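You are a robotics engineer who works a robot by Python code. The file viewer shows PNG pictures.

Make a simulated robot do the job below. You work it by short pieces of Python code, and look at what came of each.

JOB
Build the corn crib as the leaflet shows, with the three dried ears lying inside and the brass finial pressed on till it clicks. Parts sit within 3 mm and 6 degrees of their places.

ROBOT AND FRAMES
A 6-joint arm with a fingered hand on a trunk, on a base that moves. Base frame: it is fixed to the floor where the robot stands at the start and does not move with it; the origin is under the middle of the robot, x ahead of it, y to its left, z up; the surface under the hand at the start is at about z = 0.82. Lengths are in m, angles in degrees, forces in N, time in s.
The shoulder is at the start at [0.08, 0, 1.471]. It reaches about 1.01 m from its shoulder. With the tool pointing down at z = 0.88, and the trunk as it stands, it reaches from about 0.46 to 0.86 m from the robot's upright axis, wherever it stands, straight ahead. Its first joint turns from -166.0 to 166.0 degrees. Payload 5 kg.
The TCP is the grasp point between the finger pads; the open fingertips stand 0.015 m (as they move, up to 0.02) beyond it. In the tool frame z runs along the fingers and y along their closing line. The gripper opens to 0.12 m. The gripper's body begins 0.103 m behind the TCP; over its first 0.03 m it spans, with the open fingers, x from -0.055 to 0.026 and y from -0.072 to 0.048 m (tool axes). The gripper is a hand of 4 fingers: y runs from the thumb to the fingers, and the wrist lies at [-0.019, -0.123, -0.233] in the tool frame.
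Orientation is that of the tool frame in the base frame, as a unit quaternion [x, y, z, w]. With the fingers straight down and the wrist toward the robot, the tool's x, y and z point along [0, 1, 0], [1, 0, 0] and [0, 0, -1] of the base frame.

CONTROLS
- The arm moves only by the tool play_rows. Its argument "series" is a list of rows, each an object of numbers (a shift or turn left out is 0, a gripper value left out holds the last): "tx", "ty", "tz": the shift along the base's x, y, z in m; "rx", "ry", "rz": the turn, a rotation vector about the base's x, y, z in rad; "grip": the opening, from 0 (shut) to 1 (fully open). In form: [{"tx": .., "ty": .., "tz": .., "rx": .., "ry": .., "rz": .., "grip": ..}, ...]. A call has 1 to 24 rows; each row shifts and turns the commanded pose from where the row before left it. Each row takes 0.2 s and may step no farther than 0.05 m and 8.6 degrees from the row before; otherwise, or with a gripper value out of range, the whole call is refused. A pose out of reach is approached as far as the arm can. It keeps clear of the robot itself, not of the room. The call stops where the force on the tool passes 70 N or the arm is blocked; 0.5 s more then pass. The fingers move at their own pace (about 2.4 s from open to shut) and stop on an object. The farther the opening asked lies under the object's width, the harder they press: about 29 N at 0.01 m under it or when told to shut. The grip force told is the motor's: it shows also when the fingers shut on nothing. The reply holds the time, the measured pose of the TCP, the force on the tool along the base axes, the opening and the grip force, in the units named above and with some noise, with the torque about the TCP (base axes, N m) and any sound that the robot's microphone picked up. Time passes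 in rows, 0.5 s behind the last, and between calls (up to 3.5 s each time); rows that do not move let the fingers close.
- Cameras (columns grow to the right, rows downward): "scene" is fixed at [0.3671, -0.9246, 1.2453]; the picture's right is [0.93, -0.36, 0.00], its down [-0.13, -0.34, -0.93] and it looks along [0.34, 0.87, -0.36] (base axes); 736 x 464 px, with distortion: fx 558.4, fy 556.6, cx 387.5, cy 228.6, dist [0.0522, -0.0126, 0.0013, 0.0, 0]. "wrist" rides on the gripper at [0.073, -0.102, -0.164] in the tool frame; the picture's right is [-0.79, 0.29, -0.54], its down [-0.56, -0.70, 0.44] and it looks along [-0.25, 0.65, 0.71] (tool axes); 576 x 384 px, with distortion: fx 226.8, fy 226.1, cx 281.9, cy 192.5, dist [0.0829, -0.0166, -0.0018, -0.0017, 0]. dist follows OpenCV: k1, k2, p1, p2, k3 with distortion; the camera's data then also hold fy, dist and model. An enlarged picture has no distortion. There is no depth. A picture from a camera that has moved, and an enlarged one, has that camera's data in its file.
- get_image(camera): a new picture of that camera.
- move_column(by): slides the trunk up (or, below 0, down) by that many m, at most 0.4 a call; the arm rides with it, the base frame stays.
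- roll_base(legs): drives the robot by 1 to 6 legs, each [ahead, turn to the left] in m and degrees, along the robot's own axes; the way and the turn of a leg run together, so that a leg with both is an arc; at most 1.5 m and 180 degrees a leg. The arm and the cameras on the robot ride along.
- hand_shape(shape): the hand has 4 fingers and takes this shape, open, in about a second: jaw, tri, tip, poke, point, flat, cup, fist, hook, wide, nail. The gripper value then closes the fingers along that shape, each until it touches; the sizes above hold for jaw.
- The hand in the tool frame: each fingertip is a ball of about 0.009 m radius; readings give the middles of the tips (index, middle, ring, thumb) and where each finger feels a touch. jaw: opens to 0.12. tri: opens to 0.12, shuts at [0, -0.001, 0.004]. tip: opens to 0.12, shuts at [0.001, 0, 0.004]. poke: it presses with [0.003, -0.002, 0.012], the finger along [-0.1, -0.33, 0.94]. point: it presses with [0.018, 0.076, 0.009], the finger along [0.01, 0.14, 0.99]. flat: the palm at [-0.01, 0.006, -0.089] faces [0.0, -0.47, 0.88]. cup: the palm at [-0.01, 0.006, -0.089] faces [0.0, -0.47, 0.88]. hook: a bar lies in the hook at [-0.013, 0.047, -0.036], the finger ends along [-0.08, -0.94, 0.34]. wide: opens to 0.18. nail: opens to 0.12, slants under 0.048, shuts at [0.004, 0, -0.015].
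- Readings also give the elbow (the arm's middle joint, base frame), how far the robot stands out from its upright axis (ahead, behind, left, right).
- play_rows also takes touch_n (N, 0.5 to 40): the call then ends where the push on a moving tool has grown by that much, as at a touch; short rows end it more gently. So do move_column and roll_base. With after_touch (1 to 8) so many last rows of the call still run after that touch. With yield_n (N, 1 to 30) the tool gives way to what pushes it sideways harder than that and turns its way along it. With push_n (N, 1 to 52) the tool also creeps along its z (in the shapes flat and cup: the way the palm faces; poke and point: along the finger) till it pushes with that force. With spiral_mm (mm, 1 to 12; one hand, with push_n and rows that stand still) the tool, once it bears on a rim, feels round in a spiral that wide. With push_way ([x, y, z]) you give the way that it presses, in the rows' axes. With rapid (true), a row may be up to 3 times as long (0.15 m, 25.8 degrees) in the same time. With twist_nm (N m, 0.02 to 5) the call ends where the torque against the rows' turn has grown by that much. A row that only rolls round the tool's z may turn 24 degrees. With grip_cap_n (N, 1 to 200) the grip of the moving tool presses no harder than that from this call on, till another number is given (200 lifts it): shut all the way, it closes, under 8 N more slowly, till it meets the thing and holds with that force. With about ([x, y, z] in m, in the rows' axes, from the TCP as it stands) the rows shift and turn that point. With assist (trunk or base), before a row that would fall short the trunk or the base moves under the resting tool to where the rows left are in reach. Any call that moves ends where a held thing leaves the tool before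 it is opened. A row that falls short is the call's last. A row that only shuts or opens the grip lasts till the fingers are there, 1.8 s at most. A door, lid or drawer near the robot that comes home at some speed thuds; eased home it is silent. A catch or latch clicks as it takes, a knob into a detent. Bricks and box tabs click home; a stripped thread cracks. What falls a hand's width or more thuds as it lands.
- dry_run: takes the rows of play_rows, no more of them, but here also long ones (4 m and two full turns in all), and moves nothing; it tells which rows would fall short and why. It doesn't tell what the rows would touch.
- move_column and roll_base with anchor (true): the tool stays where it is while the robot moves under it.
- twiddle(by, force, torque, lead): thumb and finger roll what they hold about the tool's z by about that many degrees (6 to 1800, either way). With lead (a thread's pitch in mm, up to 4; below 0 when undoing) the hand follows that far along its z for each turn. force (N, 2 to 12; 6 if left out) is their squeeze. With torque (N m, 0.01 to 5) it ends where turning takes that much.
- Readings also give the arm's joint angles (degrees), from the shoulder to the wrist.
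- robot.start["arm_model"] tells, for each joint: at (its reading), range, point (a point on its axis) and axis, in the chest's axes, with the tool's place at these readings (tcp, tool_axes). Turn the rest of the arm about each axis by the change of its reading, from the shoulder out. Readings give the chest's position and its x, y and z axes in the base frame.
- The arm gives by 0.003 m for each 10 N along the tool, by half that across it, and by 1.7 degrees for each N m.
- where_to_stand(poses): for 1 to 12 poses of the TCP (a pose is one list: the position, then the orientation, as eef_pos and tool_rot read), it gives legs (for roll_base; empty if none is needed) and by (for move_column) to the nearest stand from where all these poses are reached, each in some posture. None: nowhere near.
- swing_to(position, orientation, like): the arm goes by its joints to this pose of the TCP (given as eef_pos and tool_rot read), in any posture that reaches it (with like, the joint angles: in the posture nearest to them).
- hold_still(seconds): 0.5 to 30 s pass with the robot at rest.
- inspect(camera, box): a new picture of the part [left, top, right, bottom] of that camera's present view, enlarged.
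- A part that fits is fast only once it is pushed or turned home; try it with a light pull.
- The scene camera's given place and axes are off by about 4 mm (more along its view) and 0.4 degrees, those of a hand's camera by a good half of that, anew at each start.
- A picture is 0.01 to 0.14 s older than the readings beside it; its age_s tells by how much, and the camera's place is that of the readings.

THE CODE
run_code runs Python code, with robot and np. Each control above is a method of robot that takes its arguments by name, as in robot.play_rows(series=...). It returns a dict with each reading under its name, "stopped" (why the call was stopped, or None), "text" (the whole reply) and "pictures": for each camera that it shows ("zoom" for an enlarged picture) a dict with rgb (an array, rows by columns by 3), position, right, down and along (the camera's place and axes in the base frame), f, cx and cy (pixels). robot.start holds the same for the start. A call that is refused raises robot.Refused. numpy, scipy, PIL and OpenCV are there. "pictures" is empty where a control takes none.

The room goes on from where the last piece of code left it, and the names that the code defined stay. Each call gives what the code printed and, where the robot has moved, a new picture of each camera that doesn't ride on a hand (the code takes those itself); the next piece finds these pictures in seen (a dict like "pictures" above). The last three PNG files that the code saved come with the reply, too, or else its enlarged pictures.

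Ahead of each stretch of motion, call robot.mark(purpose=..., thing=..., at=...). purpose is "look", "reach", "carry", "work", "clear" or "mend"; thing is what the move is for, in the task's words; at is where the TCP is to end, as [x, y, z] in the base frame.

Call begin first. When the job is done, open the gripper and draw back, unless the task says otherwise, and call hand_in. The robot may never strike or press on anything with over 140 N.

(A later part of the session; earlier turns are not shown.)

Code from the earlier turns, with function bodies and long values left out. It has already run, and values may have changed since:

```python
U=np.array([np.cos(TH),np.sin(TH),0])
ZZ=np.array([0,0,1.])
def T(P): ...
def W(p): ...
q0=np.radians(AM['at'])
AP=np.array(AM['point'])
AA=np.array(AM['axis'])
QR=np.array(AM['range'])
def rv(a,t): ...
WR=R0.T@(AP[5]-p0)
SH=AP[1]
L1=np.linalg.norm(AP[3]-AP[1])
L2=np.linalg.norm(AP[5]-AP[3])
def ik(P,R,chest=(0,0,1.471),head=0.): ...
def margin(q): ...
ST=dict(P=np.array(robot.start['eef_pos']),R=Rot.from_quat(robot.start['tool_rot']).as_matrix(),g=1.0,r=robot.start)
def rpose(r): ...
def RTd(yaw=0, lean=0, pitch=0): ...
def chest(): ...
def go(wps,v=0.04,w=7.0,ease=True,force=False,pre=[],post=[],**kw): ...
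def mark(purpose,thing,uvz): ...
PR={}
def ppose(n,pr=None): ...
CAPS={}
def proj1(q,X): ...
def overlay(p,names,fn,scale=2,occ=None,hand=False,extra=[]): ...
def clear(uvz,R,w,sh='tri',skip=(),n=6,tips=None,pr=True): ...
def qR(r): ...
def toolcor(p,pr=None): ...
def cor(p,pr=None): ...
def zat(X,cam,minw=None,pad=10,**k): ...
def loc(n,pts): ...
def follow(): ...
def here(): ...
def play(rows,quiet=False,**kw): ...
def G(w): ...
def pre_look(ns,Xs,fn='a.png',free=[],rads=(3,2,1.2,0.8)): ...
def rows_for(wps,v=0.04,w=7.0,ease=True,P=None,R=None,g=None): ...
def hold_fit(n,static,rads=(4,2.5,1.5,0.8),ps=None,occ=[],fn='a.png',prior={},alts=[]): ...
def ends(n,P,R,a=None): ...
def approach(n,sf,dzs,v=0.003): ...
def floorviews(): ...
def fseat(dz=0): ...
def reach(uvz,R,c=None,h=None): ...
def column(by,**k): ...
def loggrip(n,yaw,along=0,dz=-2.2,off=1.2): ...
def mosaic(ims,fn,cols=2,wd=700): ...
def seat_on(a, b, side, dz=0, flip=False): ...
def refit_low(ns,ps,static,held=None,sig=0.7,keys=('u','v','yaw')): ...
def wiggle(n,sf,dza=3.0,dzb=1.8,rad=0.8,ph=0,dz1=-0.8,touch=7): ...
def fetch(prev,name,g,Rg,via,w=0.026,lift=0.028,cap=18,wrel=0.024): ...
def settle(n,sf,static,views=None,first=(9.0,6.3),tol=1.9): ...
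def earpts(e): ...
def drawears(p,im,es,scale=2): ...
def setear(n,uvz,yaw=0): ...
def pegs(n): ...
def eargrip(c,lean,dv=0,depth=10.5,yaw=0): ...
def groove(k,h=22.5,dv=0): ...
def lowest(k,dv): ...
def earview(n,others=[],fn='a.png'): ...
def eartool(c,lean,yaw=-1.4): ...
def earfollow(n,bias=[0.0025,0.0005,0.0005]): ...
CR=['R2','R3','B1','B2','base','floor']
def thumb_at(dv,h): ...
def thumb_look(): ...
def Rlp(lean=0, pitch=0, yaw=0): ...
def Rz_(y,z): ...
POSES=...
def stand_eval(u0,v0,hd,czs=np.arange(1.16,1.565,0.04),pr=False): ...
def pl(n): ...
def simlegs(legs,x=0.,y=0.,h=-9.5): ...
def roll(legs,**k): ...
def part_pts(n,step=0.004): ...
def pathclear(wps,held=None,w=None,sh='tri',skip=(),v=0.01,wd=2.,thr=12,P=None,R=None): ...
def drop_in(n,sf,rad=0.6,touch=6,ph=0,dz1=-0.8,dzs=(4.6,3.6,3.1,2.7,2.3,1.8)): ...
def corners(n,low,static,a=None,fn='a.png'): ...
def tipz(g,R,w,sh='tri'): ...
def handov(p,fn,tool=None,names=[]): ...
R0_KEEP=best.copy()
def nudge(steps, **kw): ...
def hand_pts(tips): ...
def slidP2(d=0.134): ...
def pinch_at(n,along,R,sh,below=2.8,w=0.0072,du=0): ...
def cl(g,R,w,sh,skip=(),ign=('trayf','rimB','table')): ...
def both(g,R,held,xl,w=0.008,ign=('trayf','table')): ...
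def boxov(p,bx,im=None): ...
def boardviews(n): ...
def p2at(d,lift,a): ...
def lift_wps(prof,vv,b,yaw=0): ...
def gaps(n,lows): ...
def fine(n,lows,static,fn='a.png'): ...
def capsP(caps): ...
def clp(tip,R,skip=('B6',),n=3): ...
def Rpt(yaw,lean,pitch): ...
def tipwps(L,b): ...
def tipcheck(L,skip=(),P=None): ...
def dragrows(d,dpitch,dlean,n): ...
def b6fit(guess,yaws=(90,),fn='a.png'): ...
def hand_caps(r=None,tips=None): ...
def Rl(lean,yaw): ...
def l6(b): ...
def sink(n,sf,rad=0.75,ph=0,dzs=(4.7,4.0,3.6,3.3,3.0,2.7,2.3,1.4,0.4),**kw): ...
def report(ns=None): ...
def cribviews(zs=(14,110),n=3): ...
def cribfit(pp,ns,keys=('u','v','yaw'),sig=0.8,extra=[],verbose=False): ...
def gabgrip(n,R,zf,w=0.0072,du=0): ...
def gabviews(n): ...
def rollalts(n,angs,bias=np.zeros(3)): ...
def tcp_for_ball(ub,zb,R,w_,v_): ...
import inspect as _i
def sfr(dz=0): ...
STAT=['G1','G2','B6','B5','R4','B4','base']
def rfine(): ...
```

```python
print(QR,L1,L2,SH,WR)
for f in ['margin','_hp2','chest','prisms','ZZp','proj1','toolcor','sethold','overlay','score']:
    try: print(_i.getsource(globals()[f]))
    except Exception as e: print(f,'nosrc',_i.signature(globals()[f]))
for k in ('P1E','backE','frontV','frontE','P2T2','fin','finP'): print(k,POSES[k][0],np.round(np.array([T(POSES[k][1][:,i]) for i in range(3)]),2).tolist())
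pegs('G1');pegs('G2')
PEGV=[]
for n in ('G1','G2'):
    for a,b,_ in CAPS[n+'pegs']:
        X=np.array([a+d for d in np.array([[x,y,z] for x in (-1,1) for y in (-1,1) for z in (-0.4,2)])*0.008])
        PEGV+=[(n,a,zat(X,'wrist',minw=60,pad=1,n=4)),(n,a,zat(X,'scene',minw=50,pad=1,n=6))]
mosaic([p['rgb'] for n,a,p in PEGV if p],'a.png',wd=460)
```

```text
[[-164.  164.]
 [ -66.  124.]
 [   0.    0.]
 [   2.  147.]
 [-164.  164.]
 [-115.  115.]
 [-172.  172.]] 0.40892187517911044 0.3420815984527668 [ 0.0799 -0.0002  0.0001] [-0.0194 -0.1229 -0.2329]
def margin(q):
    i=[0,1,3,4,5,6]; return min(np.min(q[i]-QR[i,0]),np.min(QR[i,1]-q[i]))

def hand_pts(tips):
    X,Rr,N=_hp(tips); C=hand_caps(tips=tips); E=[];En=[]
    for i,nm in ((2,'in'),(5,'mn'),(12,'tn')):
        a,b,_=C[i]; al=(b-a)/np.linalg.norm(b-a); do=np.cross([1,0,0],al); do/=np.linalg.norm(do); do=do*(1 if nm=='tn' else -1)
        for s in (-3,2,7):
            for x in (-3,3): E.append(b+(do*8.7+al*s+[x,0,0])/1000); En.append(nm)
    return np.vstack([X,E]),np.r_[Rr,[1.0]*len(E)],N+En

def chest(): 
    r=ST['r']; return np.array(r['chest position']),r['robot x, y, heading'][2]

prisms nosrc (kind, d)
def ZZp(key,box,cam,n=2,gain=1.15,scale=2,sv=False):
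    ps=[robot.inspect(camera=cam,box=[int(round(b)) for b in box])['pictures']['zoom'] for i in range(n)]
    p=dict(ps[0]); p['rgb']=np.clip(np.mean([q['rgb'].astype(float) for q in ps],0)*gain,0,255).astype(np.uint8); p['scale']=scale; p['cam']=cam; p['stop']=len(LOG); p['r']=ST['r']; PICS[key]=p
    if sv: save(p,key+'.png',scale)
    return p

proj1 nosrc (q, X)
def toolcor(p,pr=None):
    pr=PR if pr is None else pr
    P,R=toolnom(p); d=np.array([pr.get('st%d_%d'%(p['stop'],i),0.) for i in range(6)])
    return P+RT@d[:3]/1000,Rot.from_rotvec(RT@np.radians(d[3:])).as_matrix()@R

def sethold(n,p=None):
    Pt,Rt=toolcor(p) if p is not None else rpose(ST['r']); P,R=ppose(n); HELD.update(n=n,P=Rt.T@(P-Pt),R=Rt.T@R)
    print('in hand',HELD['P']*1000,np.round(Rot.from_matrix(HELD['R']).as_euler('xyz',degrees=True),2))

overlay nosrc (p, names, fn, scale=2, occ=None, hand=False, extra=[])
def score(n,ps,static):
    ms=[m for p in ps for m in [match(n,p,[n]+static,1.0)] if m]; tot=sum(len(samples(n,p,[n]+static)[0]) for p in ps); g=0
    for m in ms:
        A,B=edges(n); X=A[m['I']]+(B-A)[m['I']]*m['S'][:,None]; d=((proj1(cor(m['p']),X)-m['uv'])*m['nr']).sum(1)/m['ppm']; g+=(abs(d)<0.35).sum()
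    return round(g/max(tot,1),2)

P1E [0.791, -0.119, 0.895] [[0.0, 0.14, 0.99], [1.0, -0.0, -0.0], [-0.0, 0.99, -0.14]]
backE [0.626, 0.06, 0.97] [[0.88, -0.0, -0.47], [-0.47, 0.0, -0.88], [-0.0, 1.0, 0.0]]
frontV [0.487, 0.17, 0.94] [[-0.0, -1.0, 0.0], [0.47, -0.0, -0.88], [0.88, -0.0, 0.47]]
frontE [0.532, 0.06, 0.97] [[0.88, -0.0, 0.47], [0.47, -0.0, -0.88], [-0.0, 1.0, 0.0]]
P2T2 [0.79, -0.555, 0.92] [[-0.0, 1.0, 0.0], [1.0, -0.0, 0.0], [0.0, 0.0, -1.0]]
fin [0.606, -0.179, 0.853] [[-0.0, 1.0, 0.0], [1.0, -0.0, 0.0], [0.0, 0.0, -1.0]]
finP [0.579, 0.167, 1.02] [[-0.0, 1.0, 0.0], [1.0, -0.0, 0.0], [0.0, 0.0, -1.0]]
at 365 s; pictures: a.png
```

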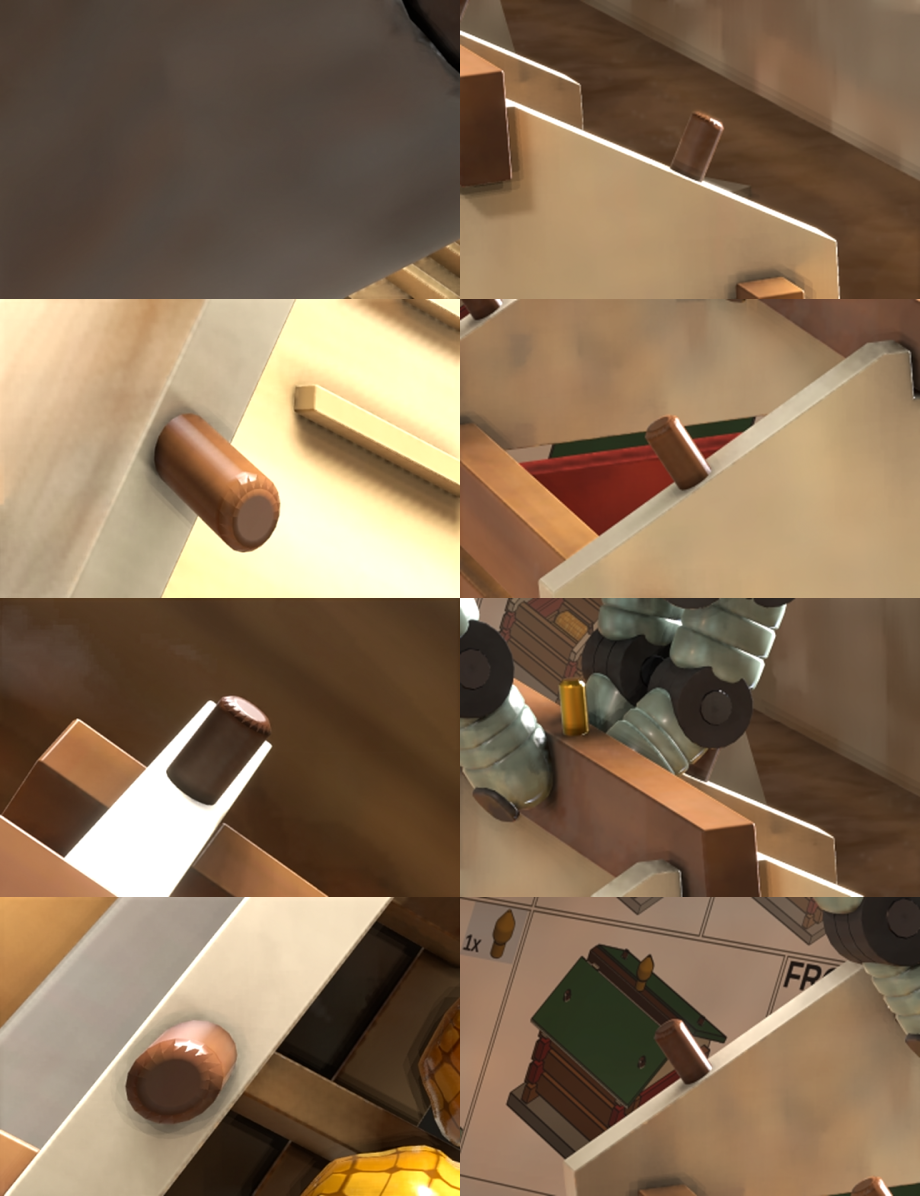

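```python
import cv2
SLP=np.arctan2(PR['gH']-PR['ge'],PR['LR']/2-PR['gt'])
def pegframe(n,s,gp=None):
    gp=gp or PR.get('gp',55.); z=PR['gH']-(gp-PR['gt'])*np.tan(SLP); P,R=ppose(n)
    return loc(n,[s*gp,0,z])[0],R@np.array([s*np.sin(SLP),0,np.cos(SLP)]),R@np.array([s*np.cos(SLP),0,-np.sin(SLP)]),R[:,1]
def ring(c,a,b,r_,m=40):
    t=np.linspace(0,2*np.pi,m,endpoint=False); return c+(np.outer(np.cos(t),a)+np.outer(np.sin(t),b))*r_/1000
def pegpts(n,s,gp=None,L=14,r_=3.75):
    c,nn,a,b=pegframe(n,s,gp); return np.vstack([ring(c,a,b,r_),ring(c+nn*(L-1.5)/1000,a,b,r_),ring(c+nn*L/1000,a,b,r_-1.4)])
def dots(p,X,img=None,col=(0,255,255)):
    im=cv2.resize(p['rgb'],None,fx=2,fy=2,interpolation=cv2.INTER_CUBIC) if img is None else np.ascontiguousarray(np.array(img))
    uv=(proj1(cor(p),X)+0.5)*2-0.5
    for x,y in uv:
        if abs(x)<1e4 and abs(y)<1e4: cv2.circle(im,(int(round(x)),int(round(y))),2,col,-1)
    return im
Xp=np.vstack([pegpts(n,s) for n in ('G1','G2') for s in (-1,1)])
sel=[PEGV[i][2] for i in (1,2,3,4,6,7)]
mosaic([dots(p,Xp,overlay(p,['G1','G2'],None)) for p in sel],'a.png',wd=700)
```

```text
at 365 s; pictures: a.png
```

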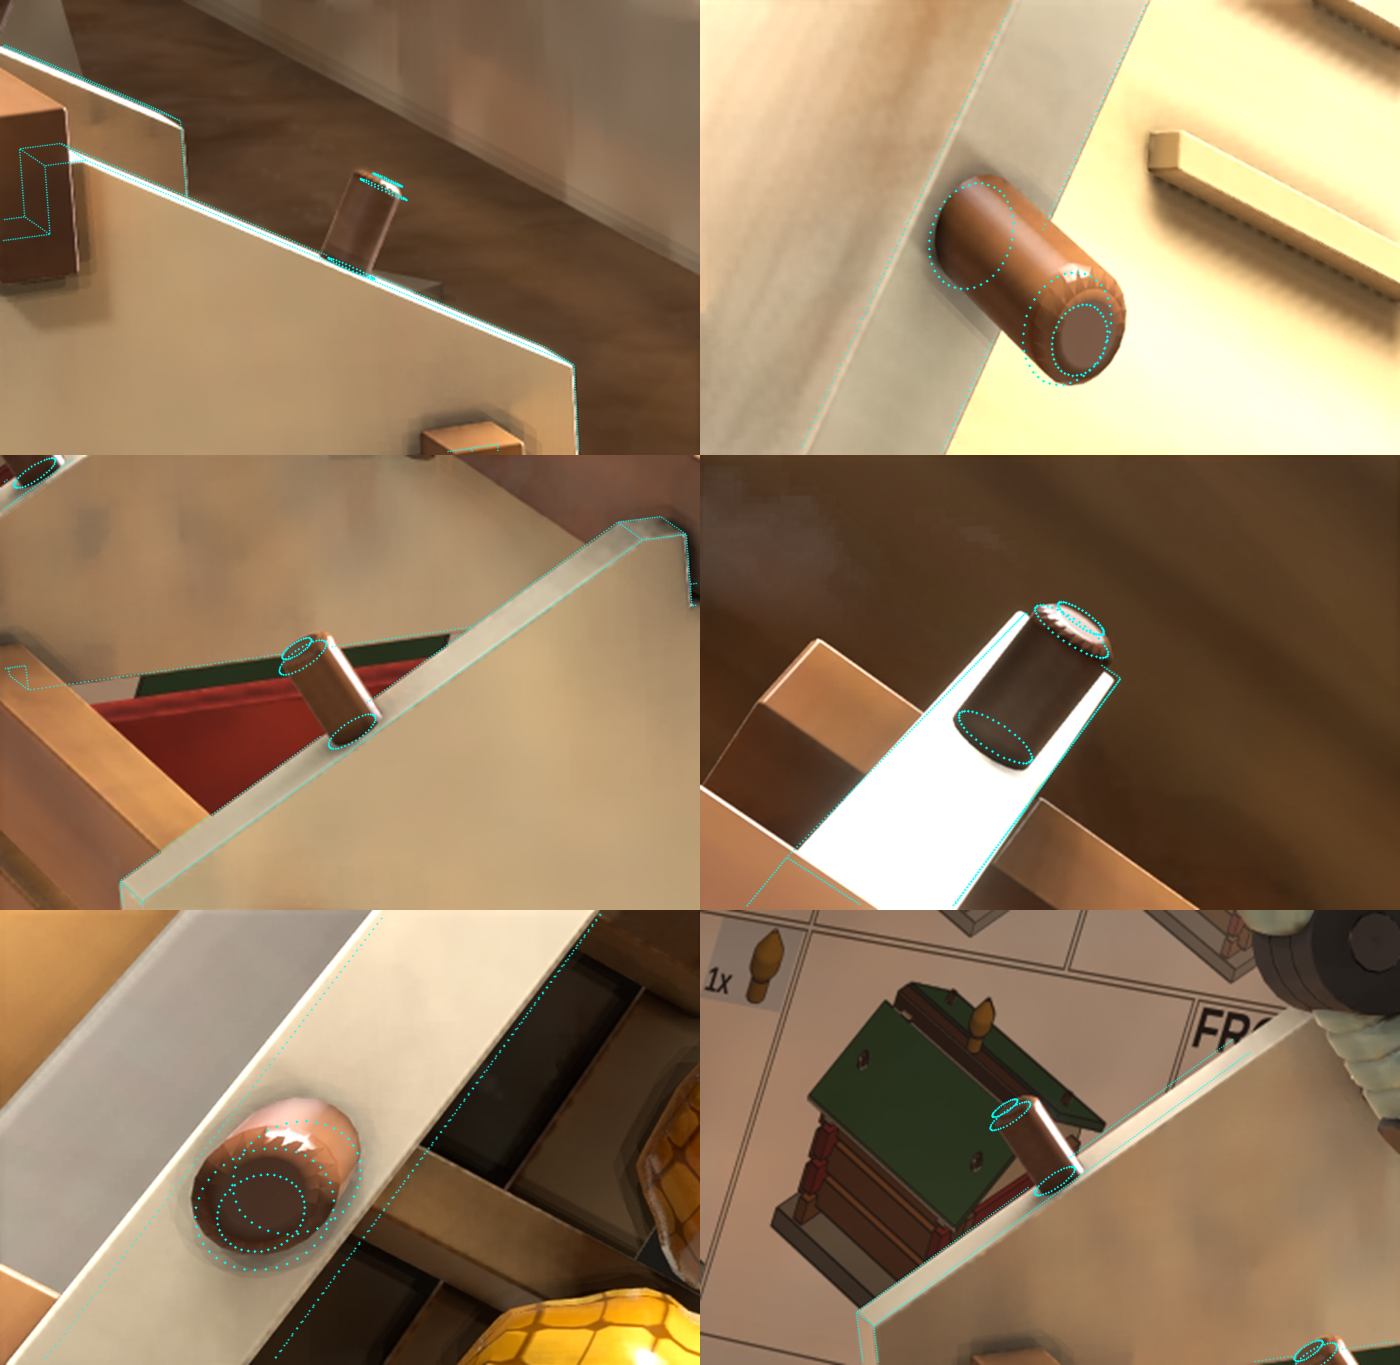

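```python
PR['gp']=54.2
def bframe(side):
    o=[]
    for n in ('G1','G2'):
        s=np.sign(ppose(n)[1][:,0]@U)*side; o.append(pegframe(n,s))
    c=(o[0][0]+o[1][0])/2; e=o[1][0]-o[0][0]; sp=np.linalg.norm(e); e/=sp; nn=o[0][1]+o[1][1]; nn-=e*(nn@e); nn/=np.linalg.norm(nn); dn=np.cross(e,nn); dn*=np.sign(-dn[2])
    return c+nn*PR['bt']/2000,e,nn,dn,sp
def Ryz(y,z): return np.c_[np.cross(y,z),y,z]
def poseE(side,s,p,sag=7,d=0):
    c,e,nn,dn,_=bframe(side); p=np.radians(p); R=Ryz(-nn,np.cos(p)*e-side*np.sin(p)*dn); R=R@rv([1,0,0],np.radians(sag))
    return T(c+dn*s/1000-e*0.108+nn*d/1000),R
def pickE(n,s,p):
    P,R=ppose(n); p=np.radians(p); y=-R[:,1]; return T(P+R@np.array([-108,0,s])/1000),Ryz(y,np.cos(p)*R[:,0]-np.sin(p)*R[:,2])
def poseV(d=0,sag=2):
    c,e,nn,dn,_=bframe(-1); return T(c+dn*0.040+nn*d/1000),Ryz(-nn,-dn)@rv([1,0,0],np.radians(sag))
def armpts(uvz,R,c,h):
    s=ik(W(uvz),R,c,h)
    if not s: return None
    Rc=rv(ZZ,np.radians(h)); sh=np.array(c)+Rc@SH; w=W(uvz)+R@WR; d=w-sh; D=np.linalg.norm(d); a=(L1*L1+D*D-L2*L2)/(2*D); e=d/D; dn=-ZZ+e*(e@ZZ); dn/=np.linalg.norm(dn)
    return s[0],T(sh),T(sh+e*a+dn*np.sqrt(max(L1*L1-a*a,0))),T(w)
c,h=chest(); print(armpts(here(),ST['R'],c,h),T(ST['r']['elbow']))
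print(bframe(1)[4],bframe(-1)[4])
R_=poseE(1,0,0)[1]; print(T(R_[:,2]))
PL=dict(P1Elo=pickE('P1',-5,12),P1Ehi=pickE('P1',21,8),P2E=pickE('P2',-5,0),back12=poseE(1,-5,12,d=20),back0=poseE(1,-5,0,d=20),frontE=poseE(-1,-21,8,d=20),frontV=poseV(20),P2T=(np.array([0.7892,-0.5065,0.915]),RTd(0)),fin=POSES['fin'],finP=POSES['finP'])
for k,(g,R) in PL.items():
    print(k,np.round(g*1000),'wrist',np.round(T(W(g)+R@WR)*1000))
    for z in (1.25,1.33,1.41,1.5):
        a=armpts(g,R,[c[0],c[1],z],h); print('     ',z,None if a is None else (int(margin(a[0])),np.round(a[0][[0,1,3,4,5,6]]).astype(int).tolist(),np.round(a[2]*1000)))
```

```text
(array([-52.176 ,  23.9508,   0.    ,  98.5161, -29.3932, -93.8599,  37.482 ]), array([ 0.0978, -0.2068,  1.4112]), array([ 0.2342, -0.0596,  1.0549]), array([0.4432, 0.166 , 1.2047])) [ 0.2321 -0.0586  1.0512]
0.17085050506388658 0.1687966022598825
[0.0796 0.9904 0.1127]
P1Elo [ 791. -240.  868.] wrist [ 667. -471.  899.]
      1.25 (38, [20, 40, 46, 81, -77, -9], array([ 362., -329.,  963.]))
      1.33 None
      1.41 None
      1.5 None
P1Ehi [ 791. -240.  894.] wrist [ 667. -472.  909.]
      1.25 (37, [20, 40, 48, 84, -77, -5], array([ 361., -330.,  962.]))
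      1.33 None
      1.41 None
      1.5 None
P2E [ 788. -615.  876.] wrist [ 665. -848.  862.]
      1.25 None
      1.33 None
      1.41 None
      1.5 None
back12 [636.  57. 972.] wrist [ 703. -189. 1038.]
      1.25 (-1, [-7, 37, 75, 77, -117, 134], array([ 373., -199.,  948.]))
      1.33 (1, [-7, 35, 65, 72, -114, 121], array([ 362., -199., 1018.]))
      1.41 (6, [-7, 36, 50, 67, -109, 107], array([ 367., -199., 1103.]))
      1.5 None
back0 [636.  57. 972.] wrist [ 658. -190. 1063.]
      1.25 (2, [-7, 32, 89, 72, -112, 145], array([ 345., -199.,  924.]))
      1.33 (6, [-7, 28, 81, 68, -108, 134], array([ 324., -200.,  989.]))
      1.41 (11, [-7, 27, 69, 65, -103, 122], array([ 316., -200., 1064.]))
      1.5 (19, [-7, 29, 50, 62, -96, 106], array([ 331., -200., 1164.]))
frontE [529.  60. 980.] wrist [ 493. -185. 1068.]
      1.25 (13, [-8, 12, 122, 60, -102, 102], array([ 222., -200.,  860.]))
      1.33 (20, [-8, 6, 114, 58, -95, 90], array([ 181., -202.,  930.]))
      1.41 (27, [-8, 3, 104, 58, -88, 79], array([ 157., -204., 1005.]))
      1.5 (35, [-8, 2, 90, 59, -80, 66], array([ 152., -204., 1095.]))
frontV [478. 170. 951.] wrist [216. 195. 940.]
      1.25 (36, [-79, 7, 104, -78, -79, -113], array([ 123., -122.,  851.]))
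      1.33 (38, [-79, 5, 93, -81, -76, -100], array([ 119., -133.,  928.]))
      1.41 (40, [-79, 6, 78, -85, -75, -86], array([ 121., -126., 1010.]))
      1.5 (41, [-79, 12, 55, -90, -74, -67], array([ 132.,  -90., 1110.]))
P2T [ 789. -506.  915.] wrist [ 666. -526. 1148.]
      1.25 (28, [24, 50, 69, 17, -86, -25], array([ 391., -371., 1017.]))
      1.33 (38, [24, 46, 63, 18, -77, -28], array([ 375., -363., 1073.]))
      1.41 (49, [24, 44, 53, 19, -65, -32], array([ 368., -359., 1143.]))
      1.5 (28, [24, 48, 31, 24, -48, -40], array([ 383., -367., 1254.]))
fin [ 1. -0.  1. ...  1. -0.  1.] wrist [ 483. -198. 1086.]
      1.25 (14, [-6, 13, 125, -1, -101, 1], array([ 225., -204.,  861.]))
      1.33 (28, [-6, 6, 118, -1, -87, 1], array([ 179., -205.,  929.]))
      1.41 (38, [-6, 2, 108, -1, -73, 1], array([ 151., -206., 1005.]))
      1.5 (52, [-6, 1, 95, -1, -58, 1], array([ 141., -206., 1093.]))
finP [1. 0. 1. ... 1. 0. 1.] wrist [ 456.  148. 1253.]
      1.25 (-4, [-50, 42, 108, -29, -119, 23], array([313.,   6., 976.]))
      1.33 (4, [-50, 34, 107, -27, -110, 28], array([ 282.,  -24., 1014.]))
      1.41 (14, [-50, 27, 103, -25, -101, 33], array([ 253.,  -53., 1064.]))
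      1.5 (26, [-50, 21, 96, -25, -89, 39], array([ 228.,  -78., 1134.]))
at 365 s; pictures: none, as the robot has not moved
```

```python
pegs('G1');pegs('G2')
def poseV(d=0,sag=2,s=43.5):
    c,e,nn,dn,_=bframe(-1); return T(c+dn*s/1000+nn*d/1000),Ryz(-nn,-dn)@rv([1,0,0],np.radians(sag))
print('front')
for s in (42,43.5,45):
  for d in (0,4):
    for w_ in (0.003,0.012):
        g,R=poseV(d,2.5,s); print(s,d,w_,clear(g,R,w_,pr=False,n=3))
print('back')
for s in (-8,-4,0,4):
  for p in (0,8,12):
    for d in (3,):
        g,R=poseE(1,s,p,5,d); print(s,p,d,[clear(g,R,w_,pr=False,n=2) for w_ in (0.003,0.012)])
print('pick')
for s in (-8,-4,0,4):
  for p in (8,12,15):
        g,R=pickE('P1',s,p); print(s,p,clear(g,R,0.022,skip=('P1','P2','rP2a','rP2b'),pr=False,n=4),np.round(T(W(g)+R@WR)*1000))
```

```text
front
42 0 0.003 [(-0.0, 'B6', 'mn'), (2.8, 'B4', 'm2'), (14.3, 'B1', 'm2')]
42 0 0.012 [(-2.8, 'B6', 'in'), (-1.0, 'B4', 'm2'), (11.2, 'B1', 'm2')]
42 4 0.003 [(1.9, 'B6', 'mn'), (5.8, 'B4', 'm2'), (17.4, 'B1', 'm2')]
42 4 0.012 [(-0.4, 'B6', 'mn'), (2.4, 'B4', 'm2'), (14.5, 'B1', 'm2')]
43.5 0 0.003 [(0.9, 'B6', 'in'), (3.6, 'B4', 'm2'), (15.1, 'B1', 'm2')]
43.5 0 0.012 [(-1.5, 'B6', 'in'), (-0.0, 'B4', 'm2'), (12.2, 'B1', 'm2')]
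43.5 4 0.003 [(3.2, 'B6', 'mn'), (6.8, 'B4', 'm2'), (18.4, 'B1', 'm2')]
43.5 4 0.012 [(0.5, 'B6', 'in'), (3.1, 'B4', 'm2'), (15.3, 'B1', 'm2')]
45 0 0.003 [(2.2, 'B6', 'in'), (4.4, 'B4', 'm2'), (16.0, 'B1', 'm2')]
45 0 0.012 [(-0.4, 'B6', 'in'), (1.1, 'B4', 'm2'), (13.0, 'B1', 'm2')]
45 4 0.003 [(4.5, 'B6', 'mn'), (7.8, 'B4', 'm2'), (19.3, 'B1', 'm2')]
45 4 0.012 [(1.8, 'B6', 'in'), (4.0, 'B4', 'm2'), (16.2, 'B1', 'm2')]
back
-8 0 3 [[(-1.3, 'G1', 'in'), (1.6, 'G1pegs', 'in')], [(-1.7, 'G1', 'in'), (4.6, 'G1pegs', 'in')]]
-8 8 3 [[(-3.1, 'G1', 'in'), (1.3, 'G1pegs', 'in')], [(-3.5, 'G1', 'in'), (4.1, 'G1pegs', 'i3')]]
-8 12 3 [[(-3.8, 'G1', 'in'), (0.1, 'G1pegs', 'in')], [(-4.2, 'G1', 'in'), (3.4, 'G1pegs', 'i3')]]
-4 0 3 [[(-1.4, 'G1', 'in'), (2.8, 'G1pegs', 'in')], [(-1.8, 'G1', 'in'), (2.7, 'B5', 'i3')]]
-4 8 3 [[(-3.1, 'G1', 'in'), (1.0, 'G1pegs', 'in')], [(-3.5, 'G1', 'in'), (2.2, 'B5', 'i3')]]
-4 12 3 [[(-3.9, 'G1', 'in'), (0.6, 'G1pegs', 'in')], [(-4.3, 'G1', 'in'), (2.0, 'B5', 'i3')]]
0 0 3 [[(-1.5, 'G1', 'in'), (0.2, 'B5', 'i3')], [(-1.9, 'G1', 'in'), (-0.9, 'B5', 'i3')]]
0 8 3 [[(-3.2, 'G1', 'in'), (-0.7, 'B5', 'i3')], [(-3.6, 'G1', 'in'), (-1.5, 'B5', 'i3')]]
0 12 3 [[(-3.9, 'G1', 'in'), (-1.0, 'B5', 'i3')], [(-4.3, 'G1', 'in'), (-1.8, 'B5', 'i3')]]
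4 0 3 [[(-2.2, 'B5', 'i3'), (-1.6, 'G1', 'in')], [(-3.8, 'B5', 'i3'), (-2.0, 'G1', 'in')]]
4 8 3 [[(-3.4, 'B5', 'i3'), (-3.3, 'G1', 'in')], [(-4.8, 'B5', 'i3'), (-3.7, 'G1', 'in')]]
4 12 3 [[(-4.0, 'G1', 'in'), (-3.8, 'B5', 'i3')], [(-5.3, 'B5', 'i3'), (-4.4, 'G1', 'in')]]
pick
-8 8 [(-7.5, 'trayf', 'p3'), (-5.5, 'rG2a', 'wrist'), (-5.3, 'rXb', 'p3'), (-4.3, 'rG2b', 'wrist')] [ 667. -472.  880.]
-8 12 [(-0.6, 'trayf', 'p3'), (3.4, 'table', 'p3'), (3.6, 'rXb', 'p3'), (6.0, 'rG2a', 'wrist')] [ 667. -471.  896.]
-8 15 [(4.0, 'trayf', 'rP'), (8.0, 'table', 'rP'), (10.1, 'rXb', 'p3'), (13.7, 'rXa', 'p3')] [ 667. -469.  908.]
-4 8 [(-3.5, 'trayf', 'p3'), (-1.5, 'rG2a', 'wrist'), (-1.3, 'rXb', 'p3'), (-0.4, 'rG2b', 'wrist')] [ 667. -472.  884.]
-4 12 [(3.4, 'trayf', 'p3'), (7.4, 'table', 'p3'), (7.5, 'rXb', 'p3'), (10.0, 'rG2a', 'wrist')] [ 667. -471.  900.]
-4 15 [(8.0, 'trayf', 'rP'), (12.0, 'table', 'rP'), (14.1, 'rXb', 'p3'), (17.5, 'rimB', 'p3')] [ 667. -469.  912.]
0 8 [(0.5, 'trayf', 'p3'), (2.5, 'rG2a', 'wrist'), (2.7, 'rXb', 'p3'), (3.4, 'rG2b', 'wrist')] [ 667. -472.  888.]
0 12 [(7.4, 'trayf', 'p3'), (11.4, 'rXb', 'p3'), (11.4, 'table', 'p3'), (14.0, 'rG2a', 'wrist')] [ 667. -471.  904.]
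0 15 [(12.0, 'trayf', 'rP'), (16.0, 'table', 'rP'), (18.0, 'rXb', 'p3'), (19.7, 'rimB', 'p3')] [ 667. -469.  916.]
4 8 [(4.5, 'trayf', 'p3'), (6.5, 'rG2a', 'wrist'), (6.6, 'rXb', 'p3'), (7.3, 'rG2b', 'wrist')] [ 667. -472.  892.]
4 12 [(11.4, 'trayf', 'p3'), (15.4, 'rXb', 'p3'), (15.4, 'table', 'p3'), (18.0, 'rG2a', 'wrist')] [ 667. -471.  908.]
4 15 [(16.0, 'trayf', 'rP'), (20.0, 'table', 'rP'), (21.1, 'sill', 'p1'), (21.6, 'rXb', 'r2')] [ 667. -469.  920.]
at 365 s; pictures: none, as the robot has not moved
```

```python
def pickT(n,along=0,dz=-2.8,off=0.9):
    P,R=ppose(n); Rg=Ryz(-R[:,1],-R[:,2]); return T(P+R@np.array([along,0,PR['bw']/2+dz])/1000+Rg[:,1]*off/1000),Rg
g,Rg=pickT('P2'); print(g,np.round([T(Rg[:,i]) for i in range(3)],3))
a=loc('ridge',[0,0,PR['hr']])[0]; CAPS['pin']=[(a,a+[0,0,0.009],0.003)]
h=here()+[0,-0.0002,-0.0007]
wps=[(h+[0,0,0.036],ST['R'],0.027,0.025),(np.array([0.61,0.05,1.025]),RTd(0),0.028),(np.array([0.72,-0.40,0.99]),Rg,0.028),(g+[-0.003,0.012,0.045],Rg,0.028),(g+[-0.001,0,0.030],Rg,0.028,0.02)]
g0=ST['g']; ST['g']=0.025/0.12; pathclear(wps,thr=25); ST['g']=g0
clear(g,Rg,0.026,skip=('P2',))
for z in (1.33,1.37,1.41,1.45,1.48,1.5):
    print(z,[ (lambda a: None if a is None else (int(margin(a[0])),int(a[0][3])))(armpts(*poseE(1,5,8,sg,25),[c[0],c[1],z],4.5)) for sg in (0,7,12)], [ (lambda a: None if a is None else (int(margin(a[0])),int(a[0][3])))(armpts(*poseE(1,5,8,sg,8),[c[0],c[1],z],4.5)) for sg in (0,7,12)])
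```

```text
[ 0.7892 -0.5052  0.9205] [[ 0.004  1.    -0.031]
 [ 1.    -0.004  0.007]
 [ 0.007 -0.031 -1.   ]]
hand {'ridge': (4.7, 'i3', [577, 176, 987]), 'pin': (9.1, 'm3', [577, 176, 987]), 'P2': (20.5, 'i3', [788, -505, 951])}
reach 14
[ 789.2 -505.2  920.5] [(33.0, 'wall', 'm1'), (75.7, 'trayf', 'in'), (79.5, 'rimB', 'in'), (79.7, 'table', 'in'), (82.4, 'rimR', 'mn'), (87.3, 'rP2b', 'in')]
1.33 [(0, 67), (3, 67), (6, 67)] [(0, 67), (3, 67), (6, 67)]
1.37 [(2, 61), (5, 61), (8, 60)] [(3, 61), (6, 61), (8, 60)]
1.41 [(5, 54), (8, 53), (10, 52)] [(6, 54), (9, 52), (11, 51)]
1.45 [(9, 44), (12, 42), (13, 40)] [(10, 43), (13, 41), (14, 38)]
1.48 [(14, 34), (16, 30), (17, 25)] [(15, 32), (17, 27), (18, 20)]
1.5 [(18, 21), None, None] [(14, 16), None, None]
at 365 s; pictures: none, as the robot has not moved
```

```python
r=nudge([(0,-0.25,-0.8)],quiet=True); follow()
mark('clear','ridge beam',wps[0][0])
rows,poses=rows_for(wps,g=0.025/0.12); print(len(rows))
r=play([G(0.025)]+rows[:2],quiet=True)
mark('reach','front roof board',g)
r=play(rows[2:])
CR.append('ridge')
ps=pre_look(['P2'],[loc('P2',[[s*x,0,z] for x in (40,110) for z in (-46,46)]) for s in (-1,1)],free=['P2.u','P2.v','P2.yaw','P2.roll'])
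```

```text
22
t 372.1 uvz [ 0.787  -0.5066  0.9502] err [-1.2 -1.5 -0.3] [ 0.33 -0.19  0.13] F [0.5 0.4 0.7] M [-0.01  0.01 -0.02] w 0.0265 gf 0.0 
fit n=274 med|res| 0.10 mm P2.u=788.50(0.72) P2.v=-505.11(0.72) P2.yaw=90.10(0.13) P2.roll=-0.28(0.13)
   stop [ 0.07 -0.38  1.4  -0.04 -0.   -0.  ] true-cmd [-1.13 -1.85  1.05] [ 0.3  -0.19  0.14]
at 372 s; pictures: scene, a.png
```

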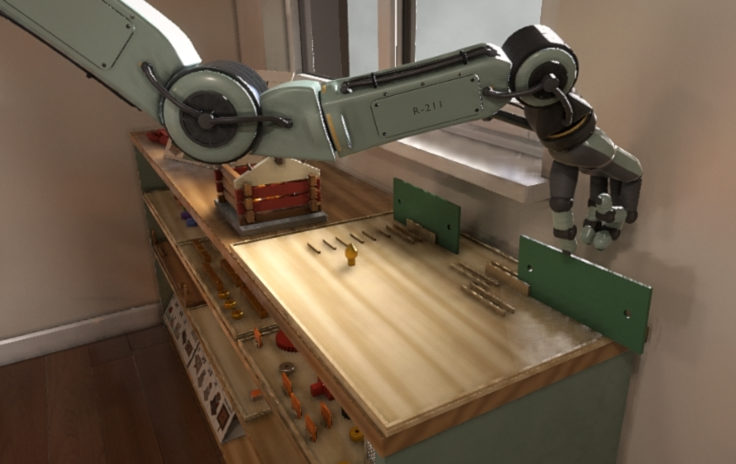

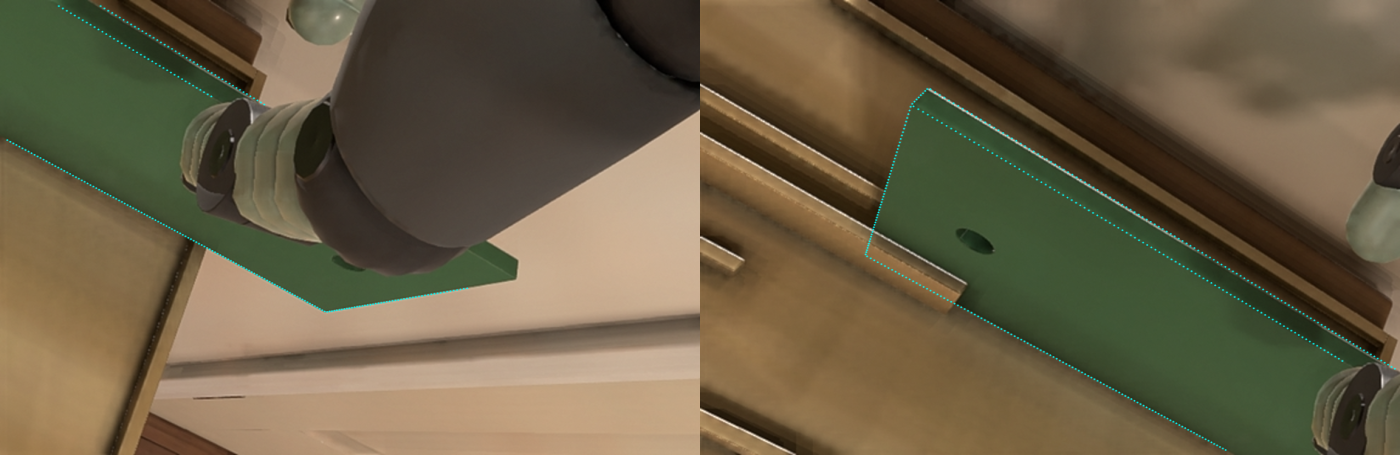

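```python
def holepts(n,r_=5.25,a=85.0,zc=0.):
    P,R=ppose(n); return np.vstack([ring(loc(n,[s*a,y*PR['bt']/2,zc])[0],R[:,0],R[:,2],r_,24) for s in (-1,1) for y in (-1,1)])
pp=[]
for s in (-1,1):
    X=loc('P2',[[s*85+x,0,z] for x in (-27,27) for z in (-48,48)]); pp+=[zat(X,'scene',pad=1,n=4,minw=60),zat(X,'wrist',pad=1,n=4,minw=60)]
mosaic([dots(p,holepts('P2'),overlay(p,['P2'],None)) for p in pp],'a.png')
pq=[zat(loc('base',[[a,b_,z] for a in (-92,92) for b_ in (-112,112) for z in (-14,150)]),'scene',n=4,pad=2)]
overlay(pq[0],CR,'b.png')
```

```text
at 372 s; pictures: a.png, b.png
```

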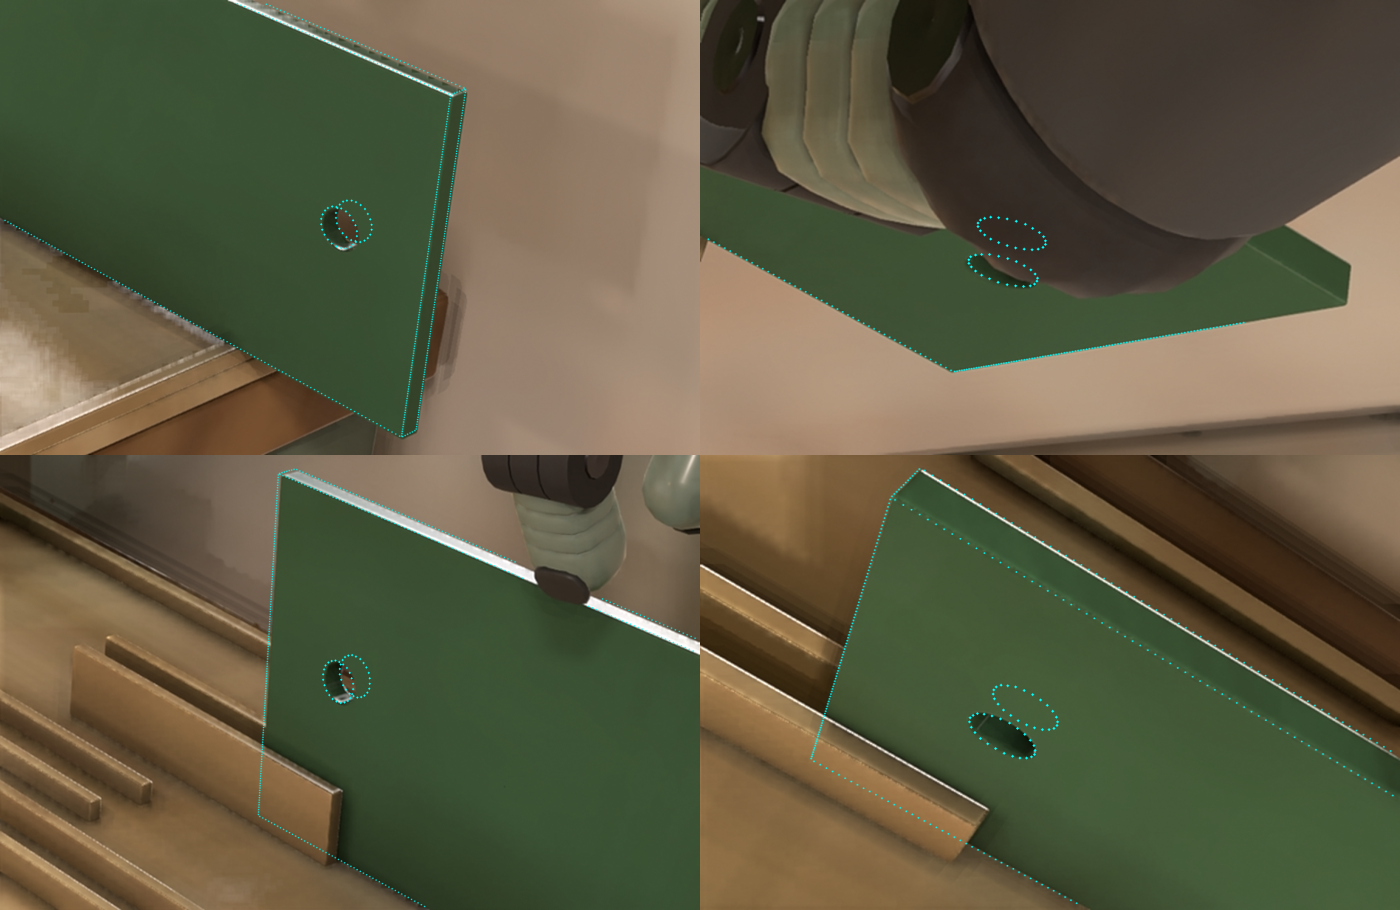

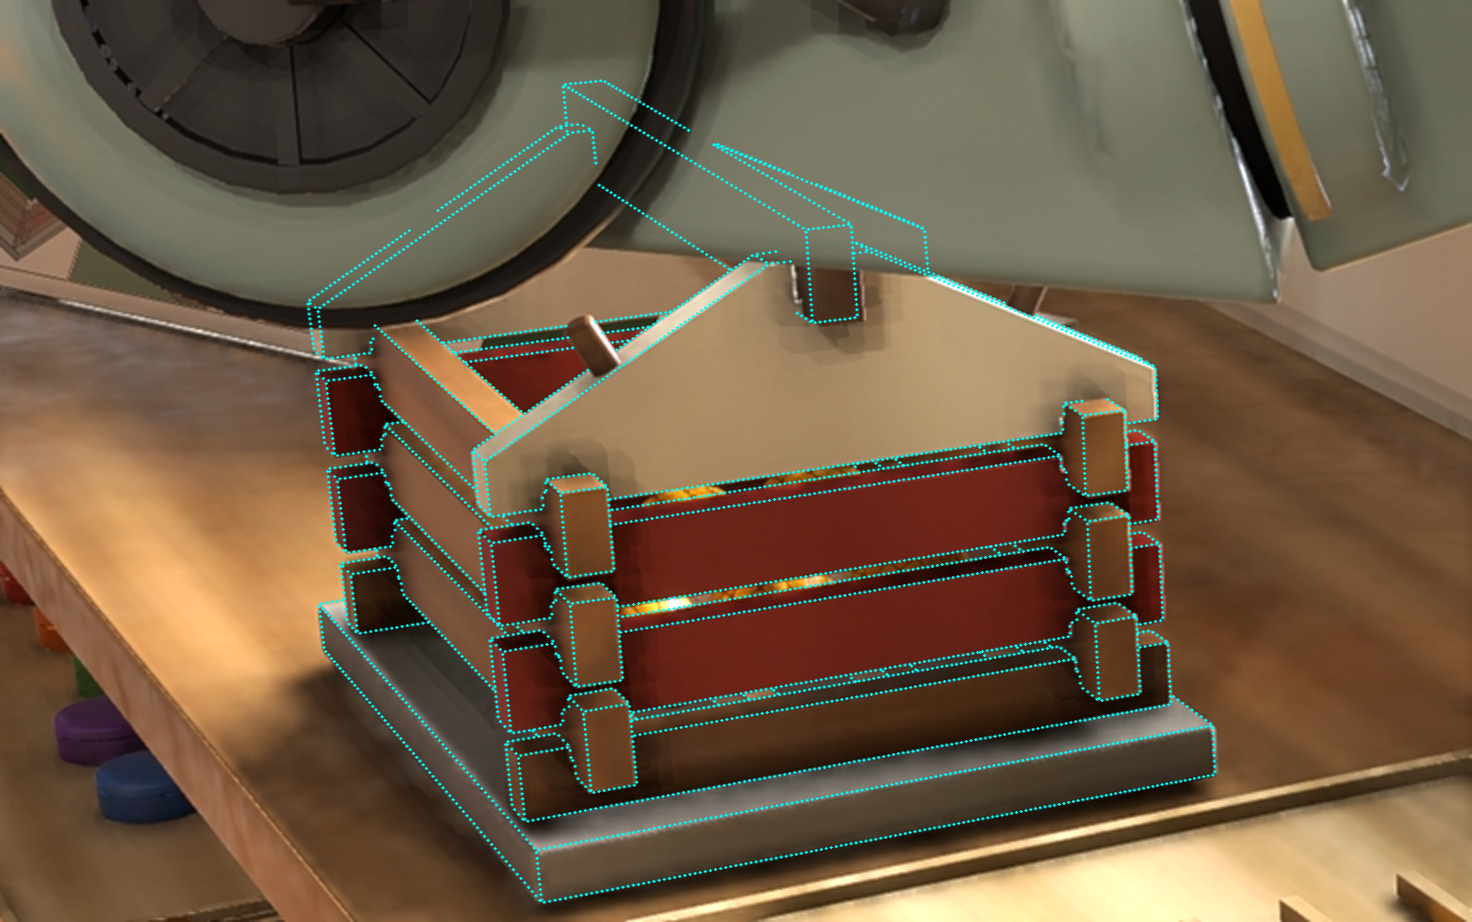

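```python
def fk7(qd,c,h):
    q=np.radians(qd); Rr=np.eye(3); t=np.zeros(3)
    for i in range(7):
        Ri=rv(AA[i],q[i]-q0[i]); t=t+Rr@(AP[i]-Ri@AP[i]); Rr=Rr@Ri
    w=Rr@WRI0+t; R=Rr@R0_KEEP; Rc=rv(ZZ,np.radians(h)); return np.array(c)+Rc@(w-R@WR),Rc@R
am=robot.start['arm_model']; print(am.keys() if hasattr(am,'keys') else am)
WRI0=np.array(am['tcp'])+R0_KEEP@WR if hasattr(am,'keys') else None
c,h=chest(); P_,R_=fk7(ST['r']['joint angles'],c,h); print(T(P_),T(rpose(ST['r'])[0]))
g,Rg=pickT('P2')
qa=ik(W(g+[-0.03,0,0.05]),Rg,c,h)[0]; gV,RV=poseV(45); qb=ik(W(gV),RV,c,h)[0]; print(qa,qb)
for t in np.linspace(0,1,9):
    P_,R_=fk7(qa+(qb-qa)*t,c,h); print(round(t,2),np.round(T(P_)*1000),np.round([T(R_[:,i]) for i in range(3)],2).tolist())
```

```text
dict_keys(['at', 'range', 'point', 'axis', 'slides', 'tcp', 'tool_axes'])
[ 0.7866 -0.5092  0.9519] [ 0.787  -0.5066  0.9502]
[ 24.9058  39.3201   0.      71.1407  16.8204 -77.1624 -29.3751] [-80.667    5.4313   0.      82.7137 -83.6988 -76.9185 -89.3877]
0.0 [ 759. -503.  970.] [[-0.0, 1.0, -0.03], [1.0, 0.0, 0.0], [0.0, -0.03, -1.0]]
0.12 [ 766. -397.  920.] [[-0.28, 0.93, -0.25], [0.96, 0.25, -0.16], [-0.08, -0.28, -0.96]]
0.25 [ 755. -301.  886.] [[-0.55, 0.72, -0.43], [0.83, 0.44, -0.34], [-0.06, -0.54, -0.84]]
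0.38 [ 733. -214.  869.] [[-0.75, 0.39, -0.54], [0.66, 0.54, -0.52], [0.08, -0.75, -0.66]]
0.5 [ 703. -132.  868.] [[-0.82, -0.0, -0.57], [0.48, 0.53, -0.69], [0.31, -0.85, -0.44]]
0.62 [664. -53. 881.] [[-0.75, -0.4, -0.53], [0.35, 0.43, -0.83], [0.56, -0.81, -0.18]]
0.75 [615.  25. 905.] [[-0.56, -0.72, -0.4], [0.31, 0.27, -0.91], [0.77, -0.64, 0.07]]
0.88 [549. 101. 937.] [[-0.3, -0.93, -0.22], [0.36, 0.11, -0.93], [0.88, -0.35, 0.31]]
1.0 [463. 169. 972.] [[-0.02, -1.0, -0.0], [0.5, -0.01, -0.86], [0.86, -0.02, 0.5]]
at 372 s; pictures: none, as the robot has not moved
```

```python
g,Rg=pickT('P2',dz=-3.0)
P,R=toolcor(ps[0]); b=T(P-ST['P']); b[2]=0.0006; print(g,b)
mark('reach','front roof board',g)
r=go([(g-b+[0,0,0.012],Rg,0.022,0.02),(g-b,Rg,0.018,0.012)],post=[dict(grip=0.0),{},{}],grip_cap_n=200)
ps=hold_fit('P2',[],ps=boardviews('P2'),alts=rollalts('P2',(-2,2)))
```

```text
[ 0.7892 -0.5038  0.9203] [-0.0011 -0.0018  0.0006]
t 375.1 uvz [ 0.7917 -0.5014  0.9197] err [ 1.4  0.5 -0. ] [ 0.08 -0.39 -0.1 ] F [ 1.  -0.1 -0.2] M [-0.02 -0.07 -0.03] w 0.0017 gf 28.7 
    touch: [[0.0109, 0.0028, 0.0041], [-0.0129, 0.0018, 0.0039], -, [0.0004, -0.0034, 0.0041]]
score (np.float64(0.86), np.float64(0.93)) P2 u 789.89 v -505.56 z 876.51 yaw 88.83 pitch 1.77 roll 2.18 | stop [-0.  -0.7  0.1  0.   0.   0. ] true-cmd [ 1.3 -0.2  0.1]
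in hand [-2.1811 -2.2689 43.3731] [-177.13   -0.15    1.1 ]
at 375 s; pictures: scene, a.png
```

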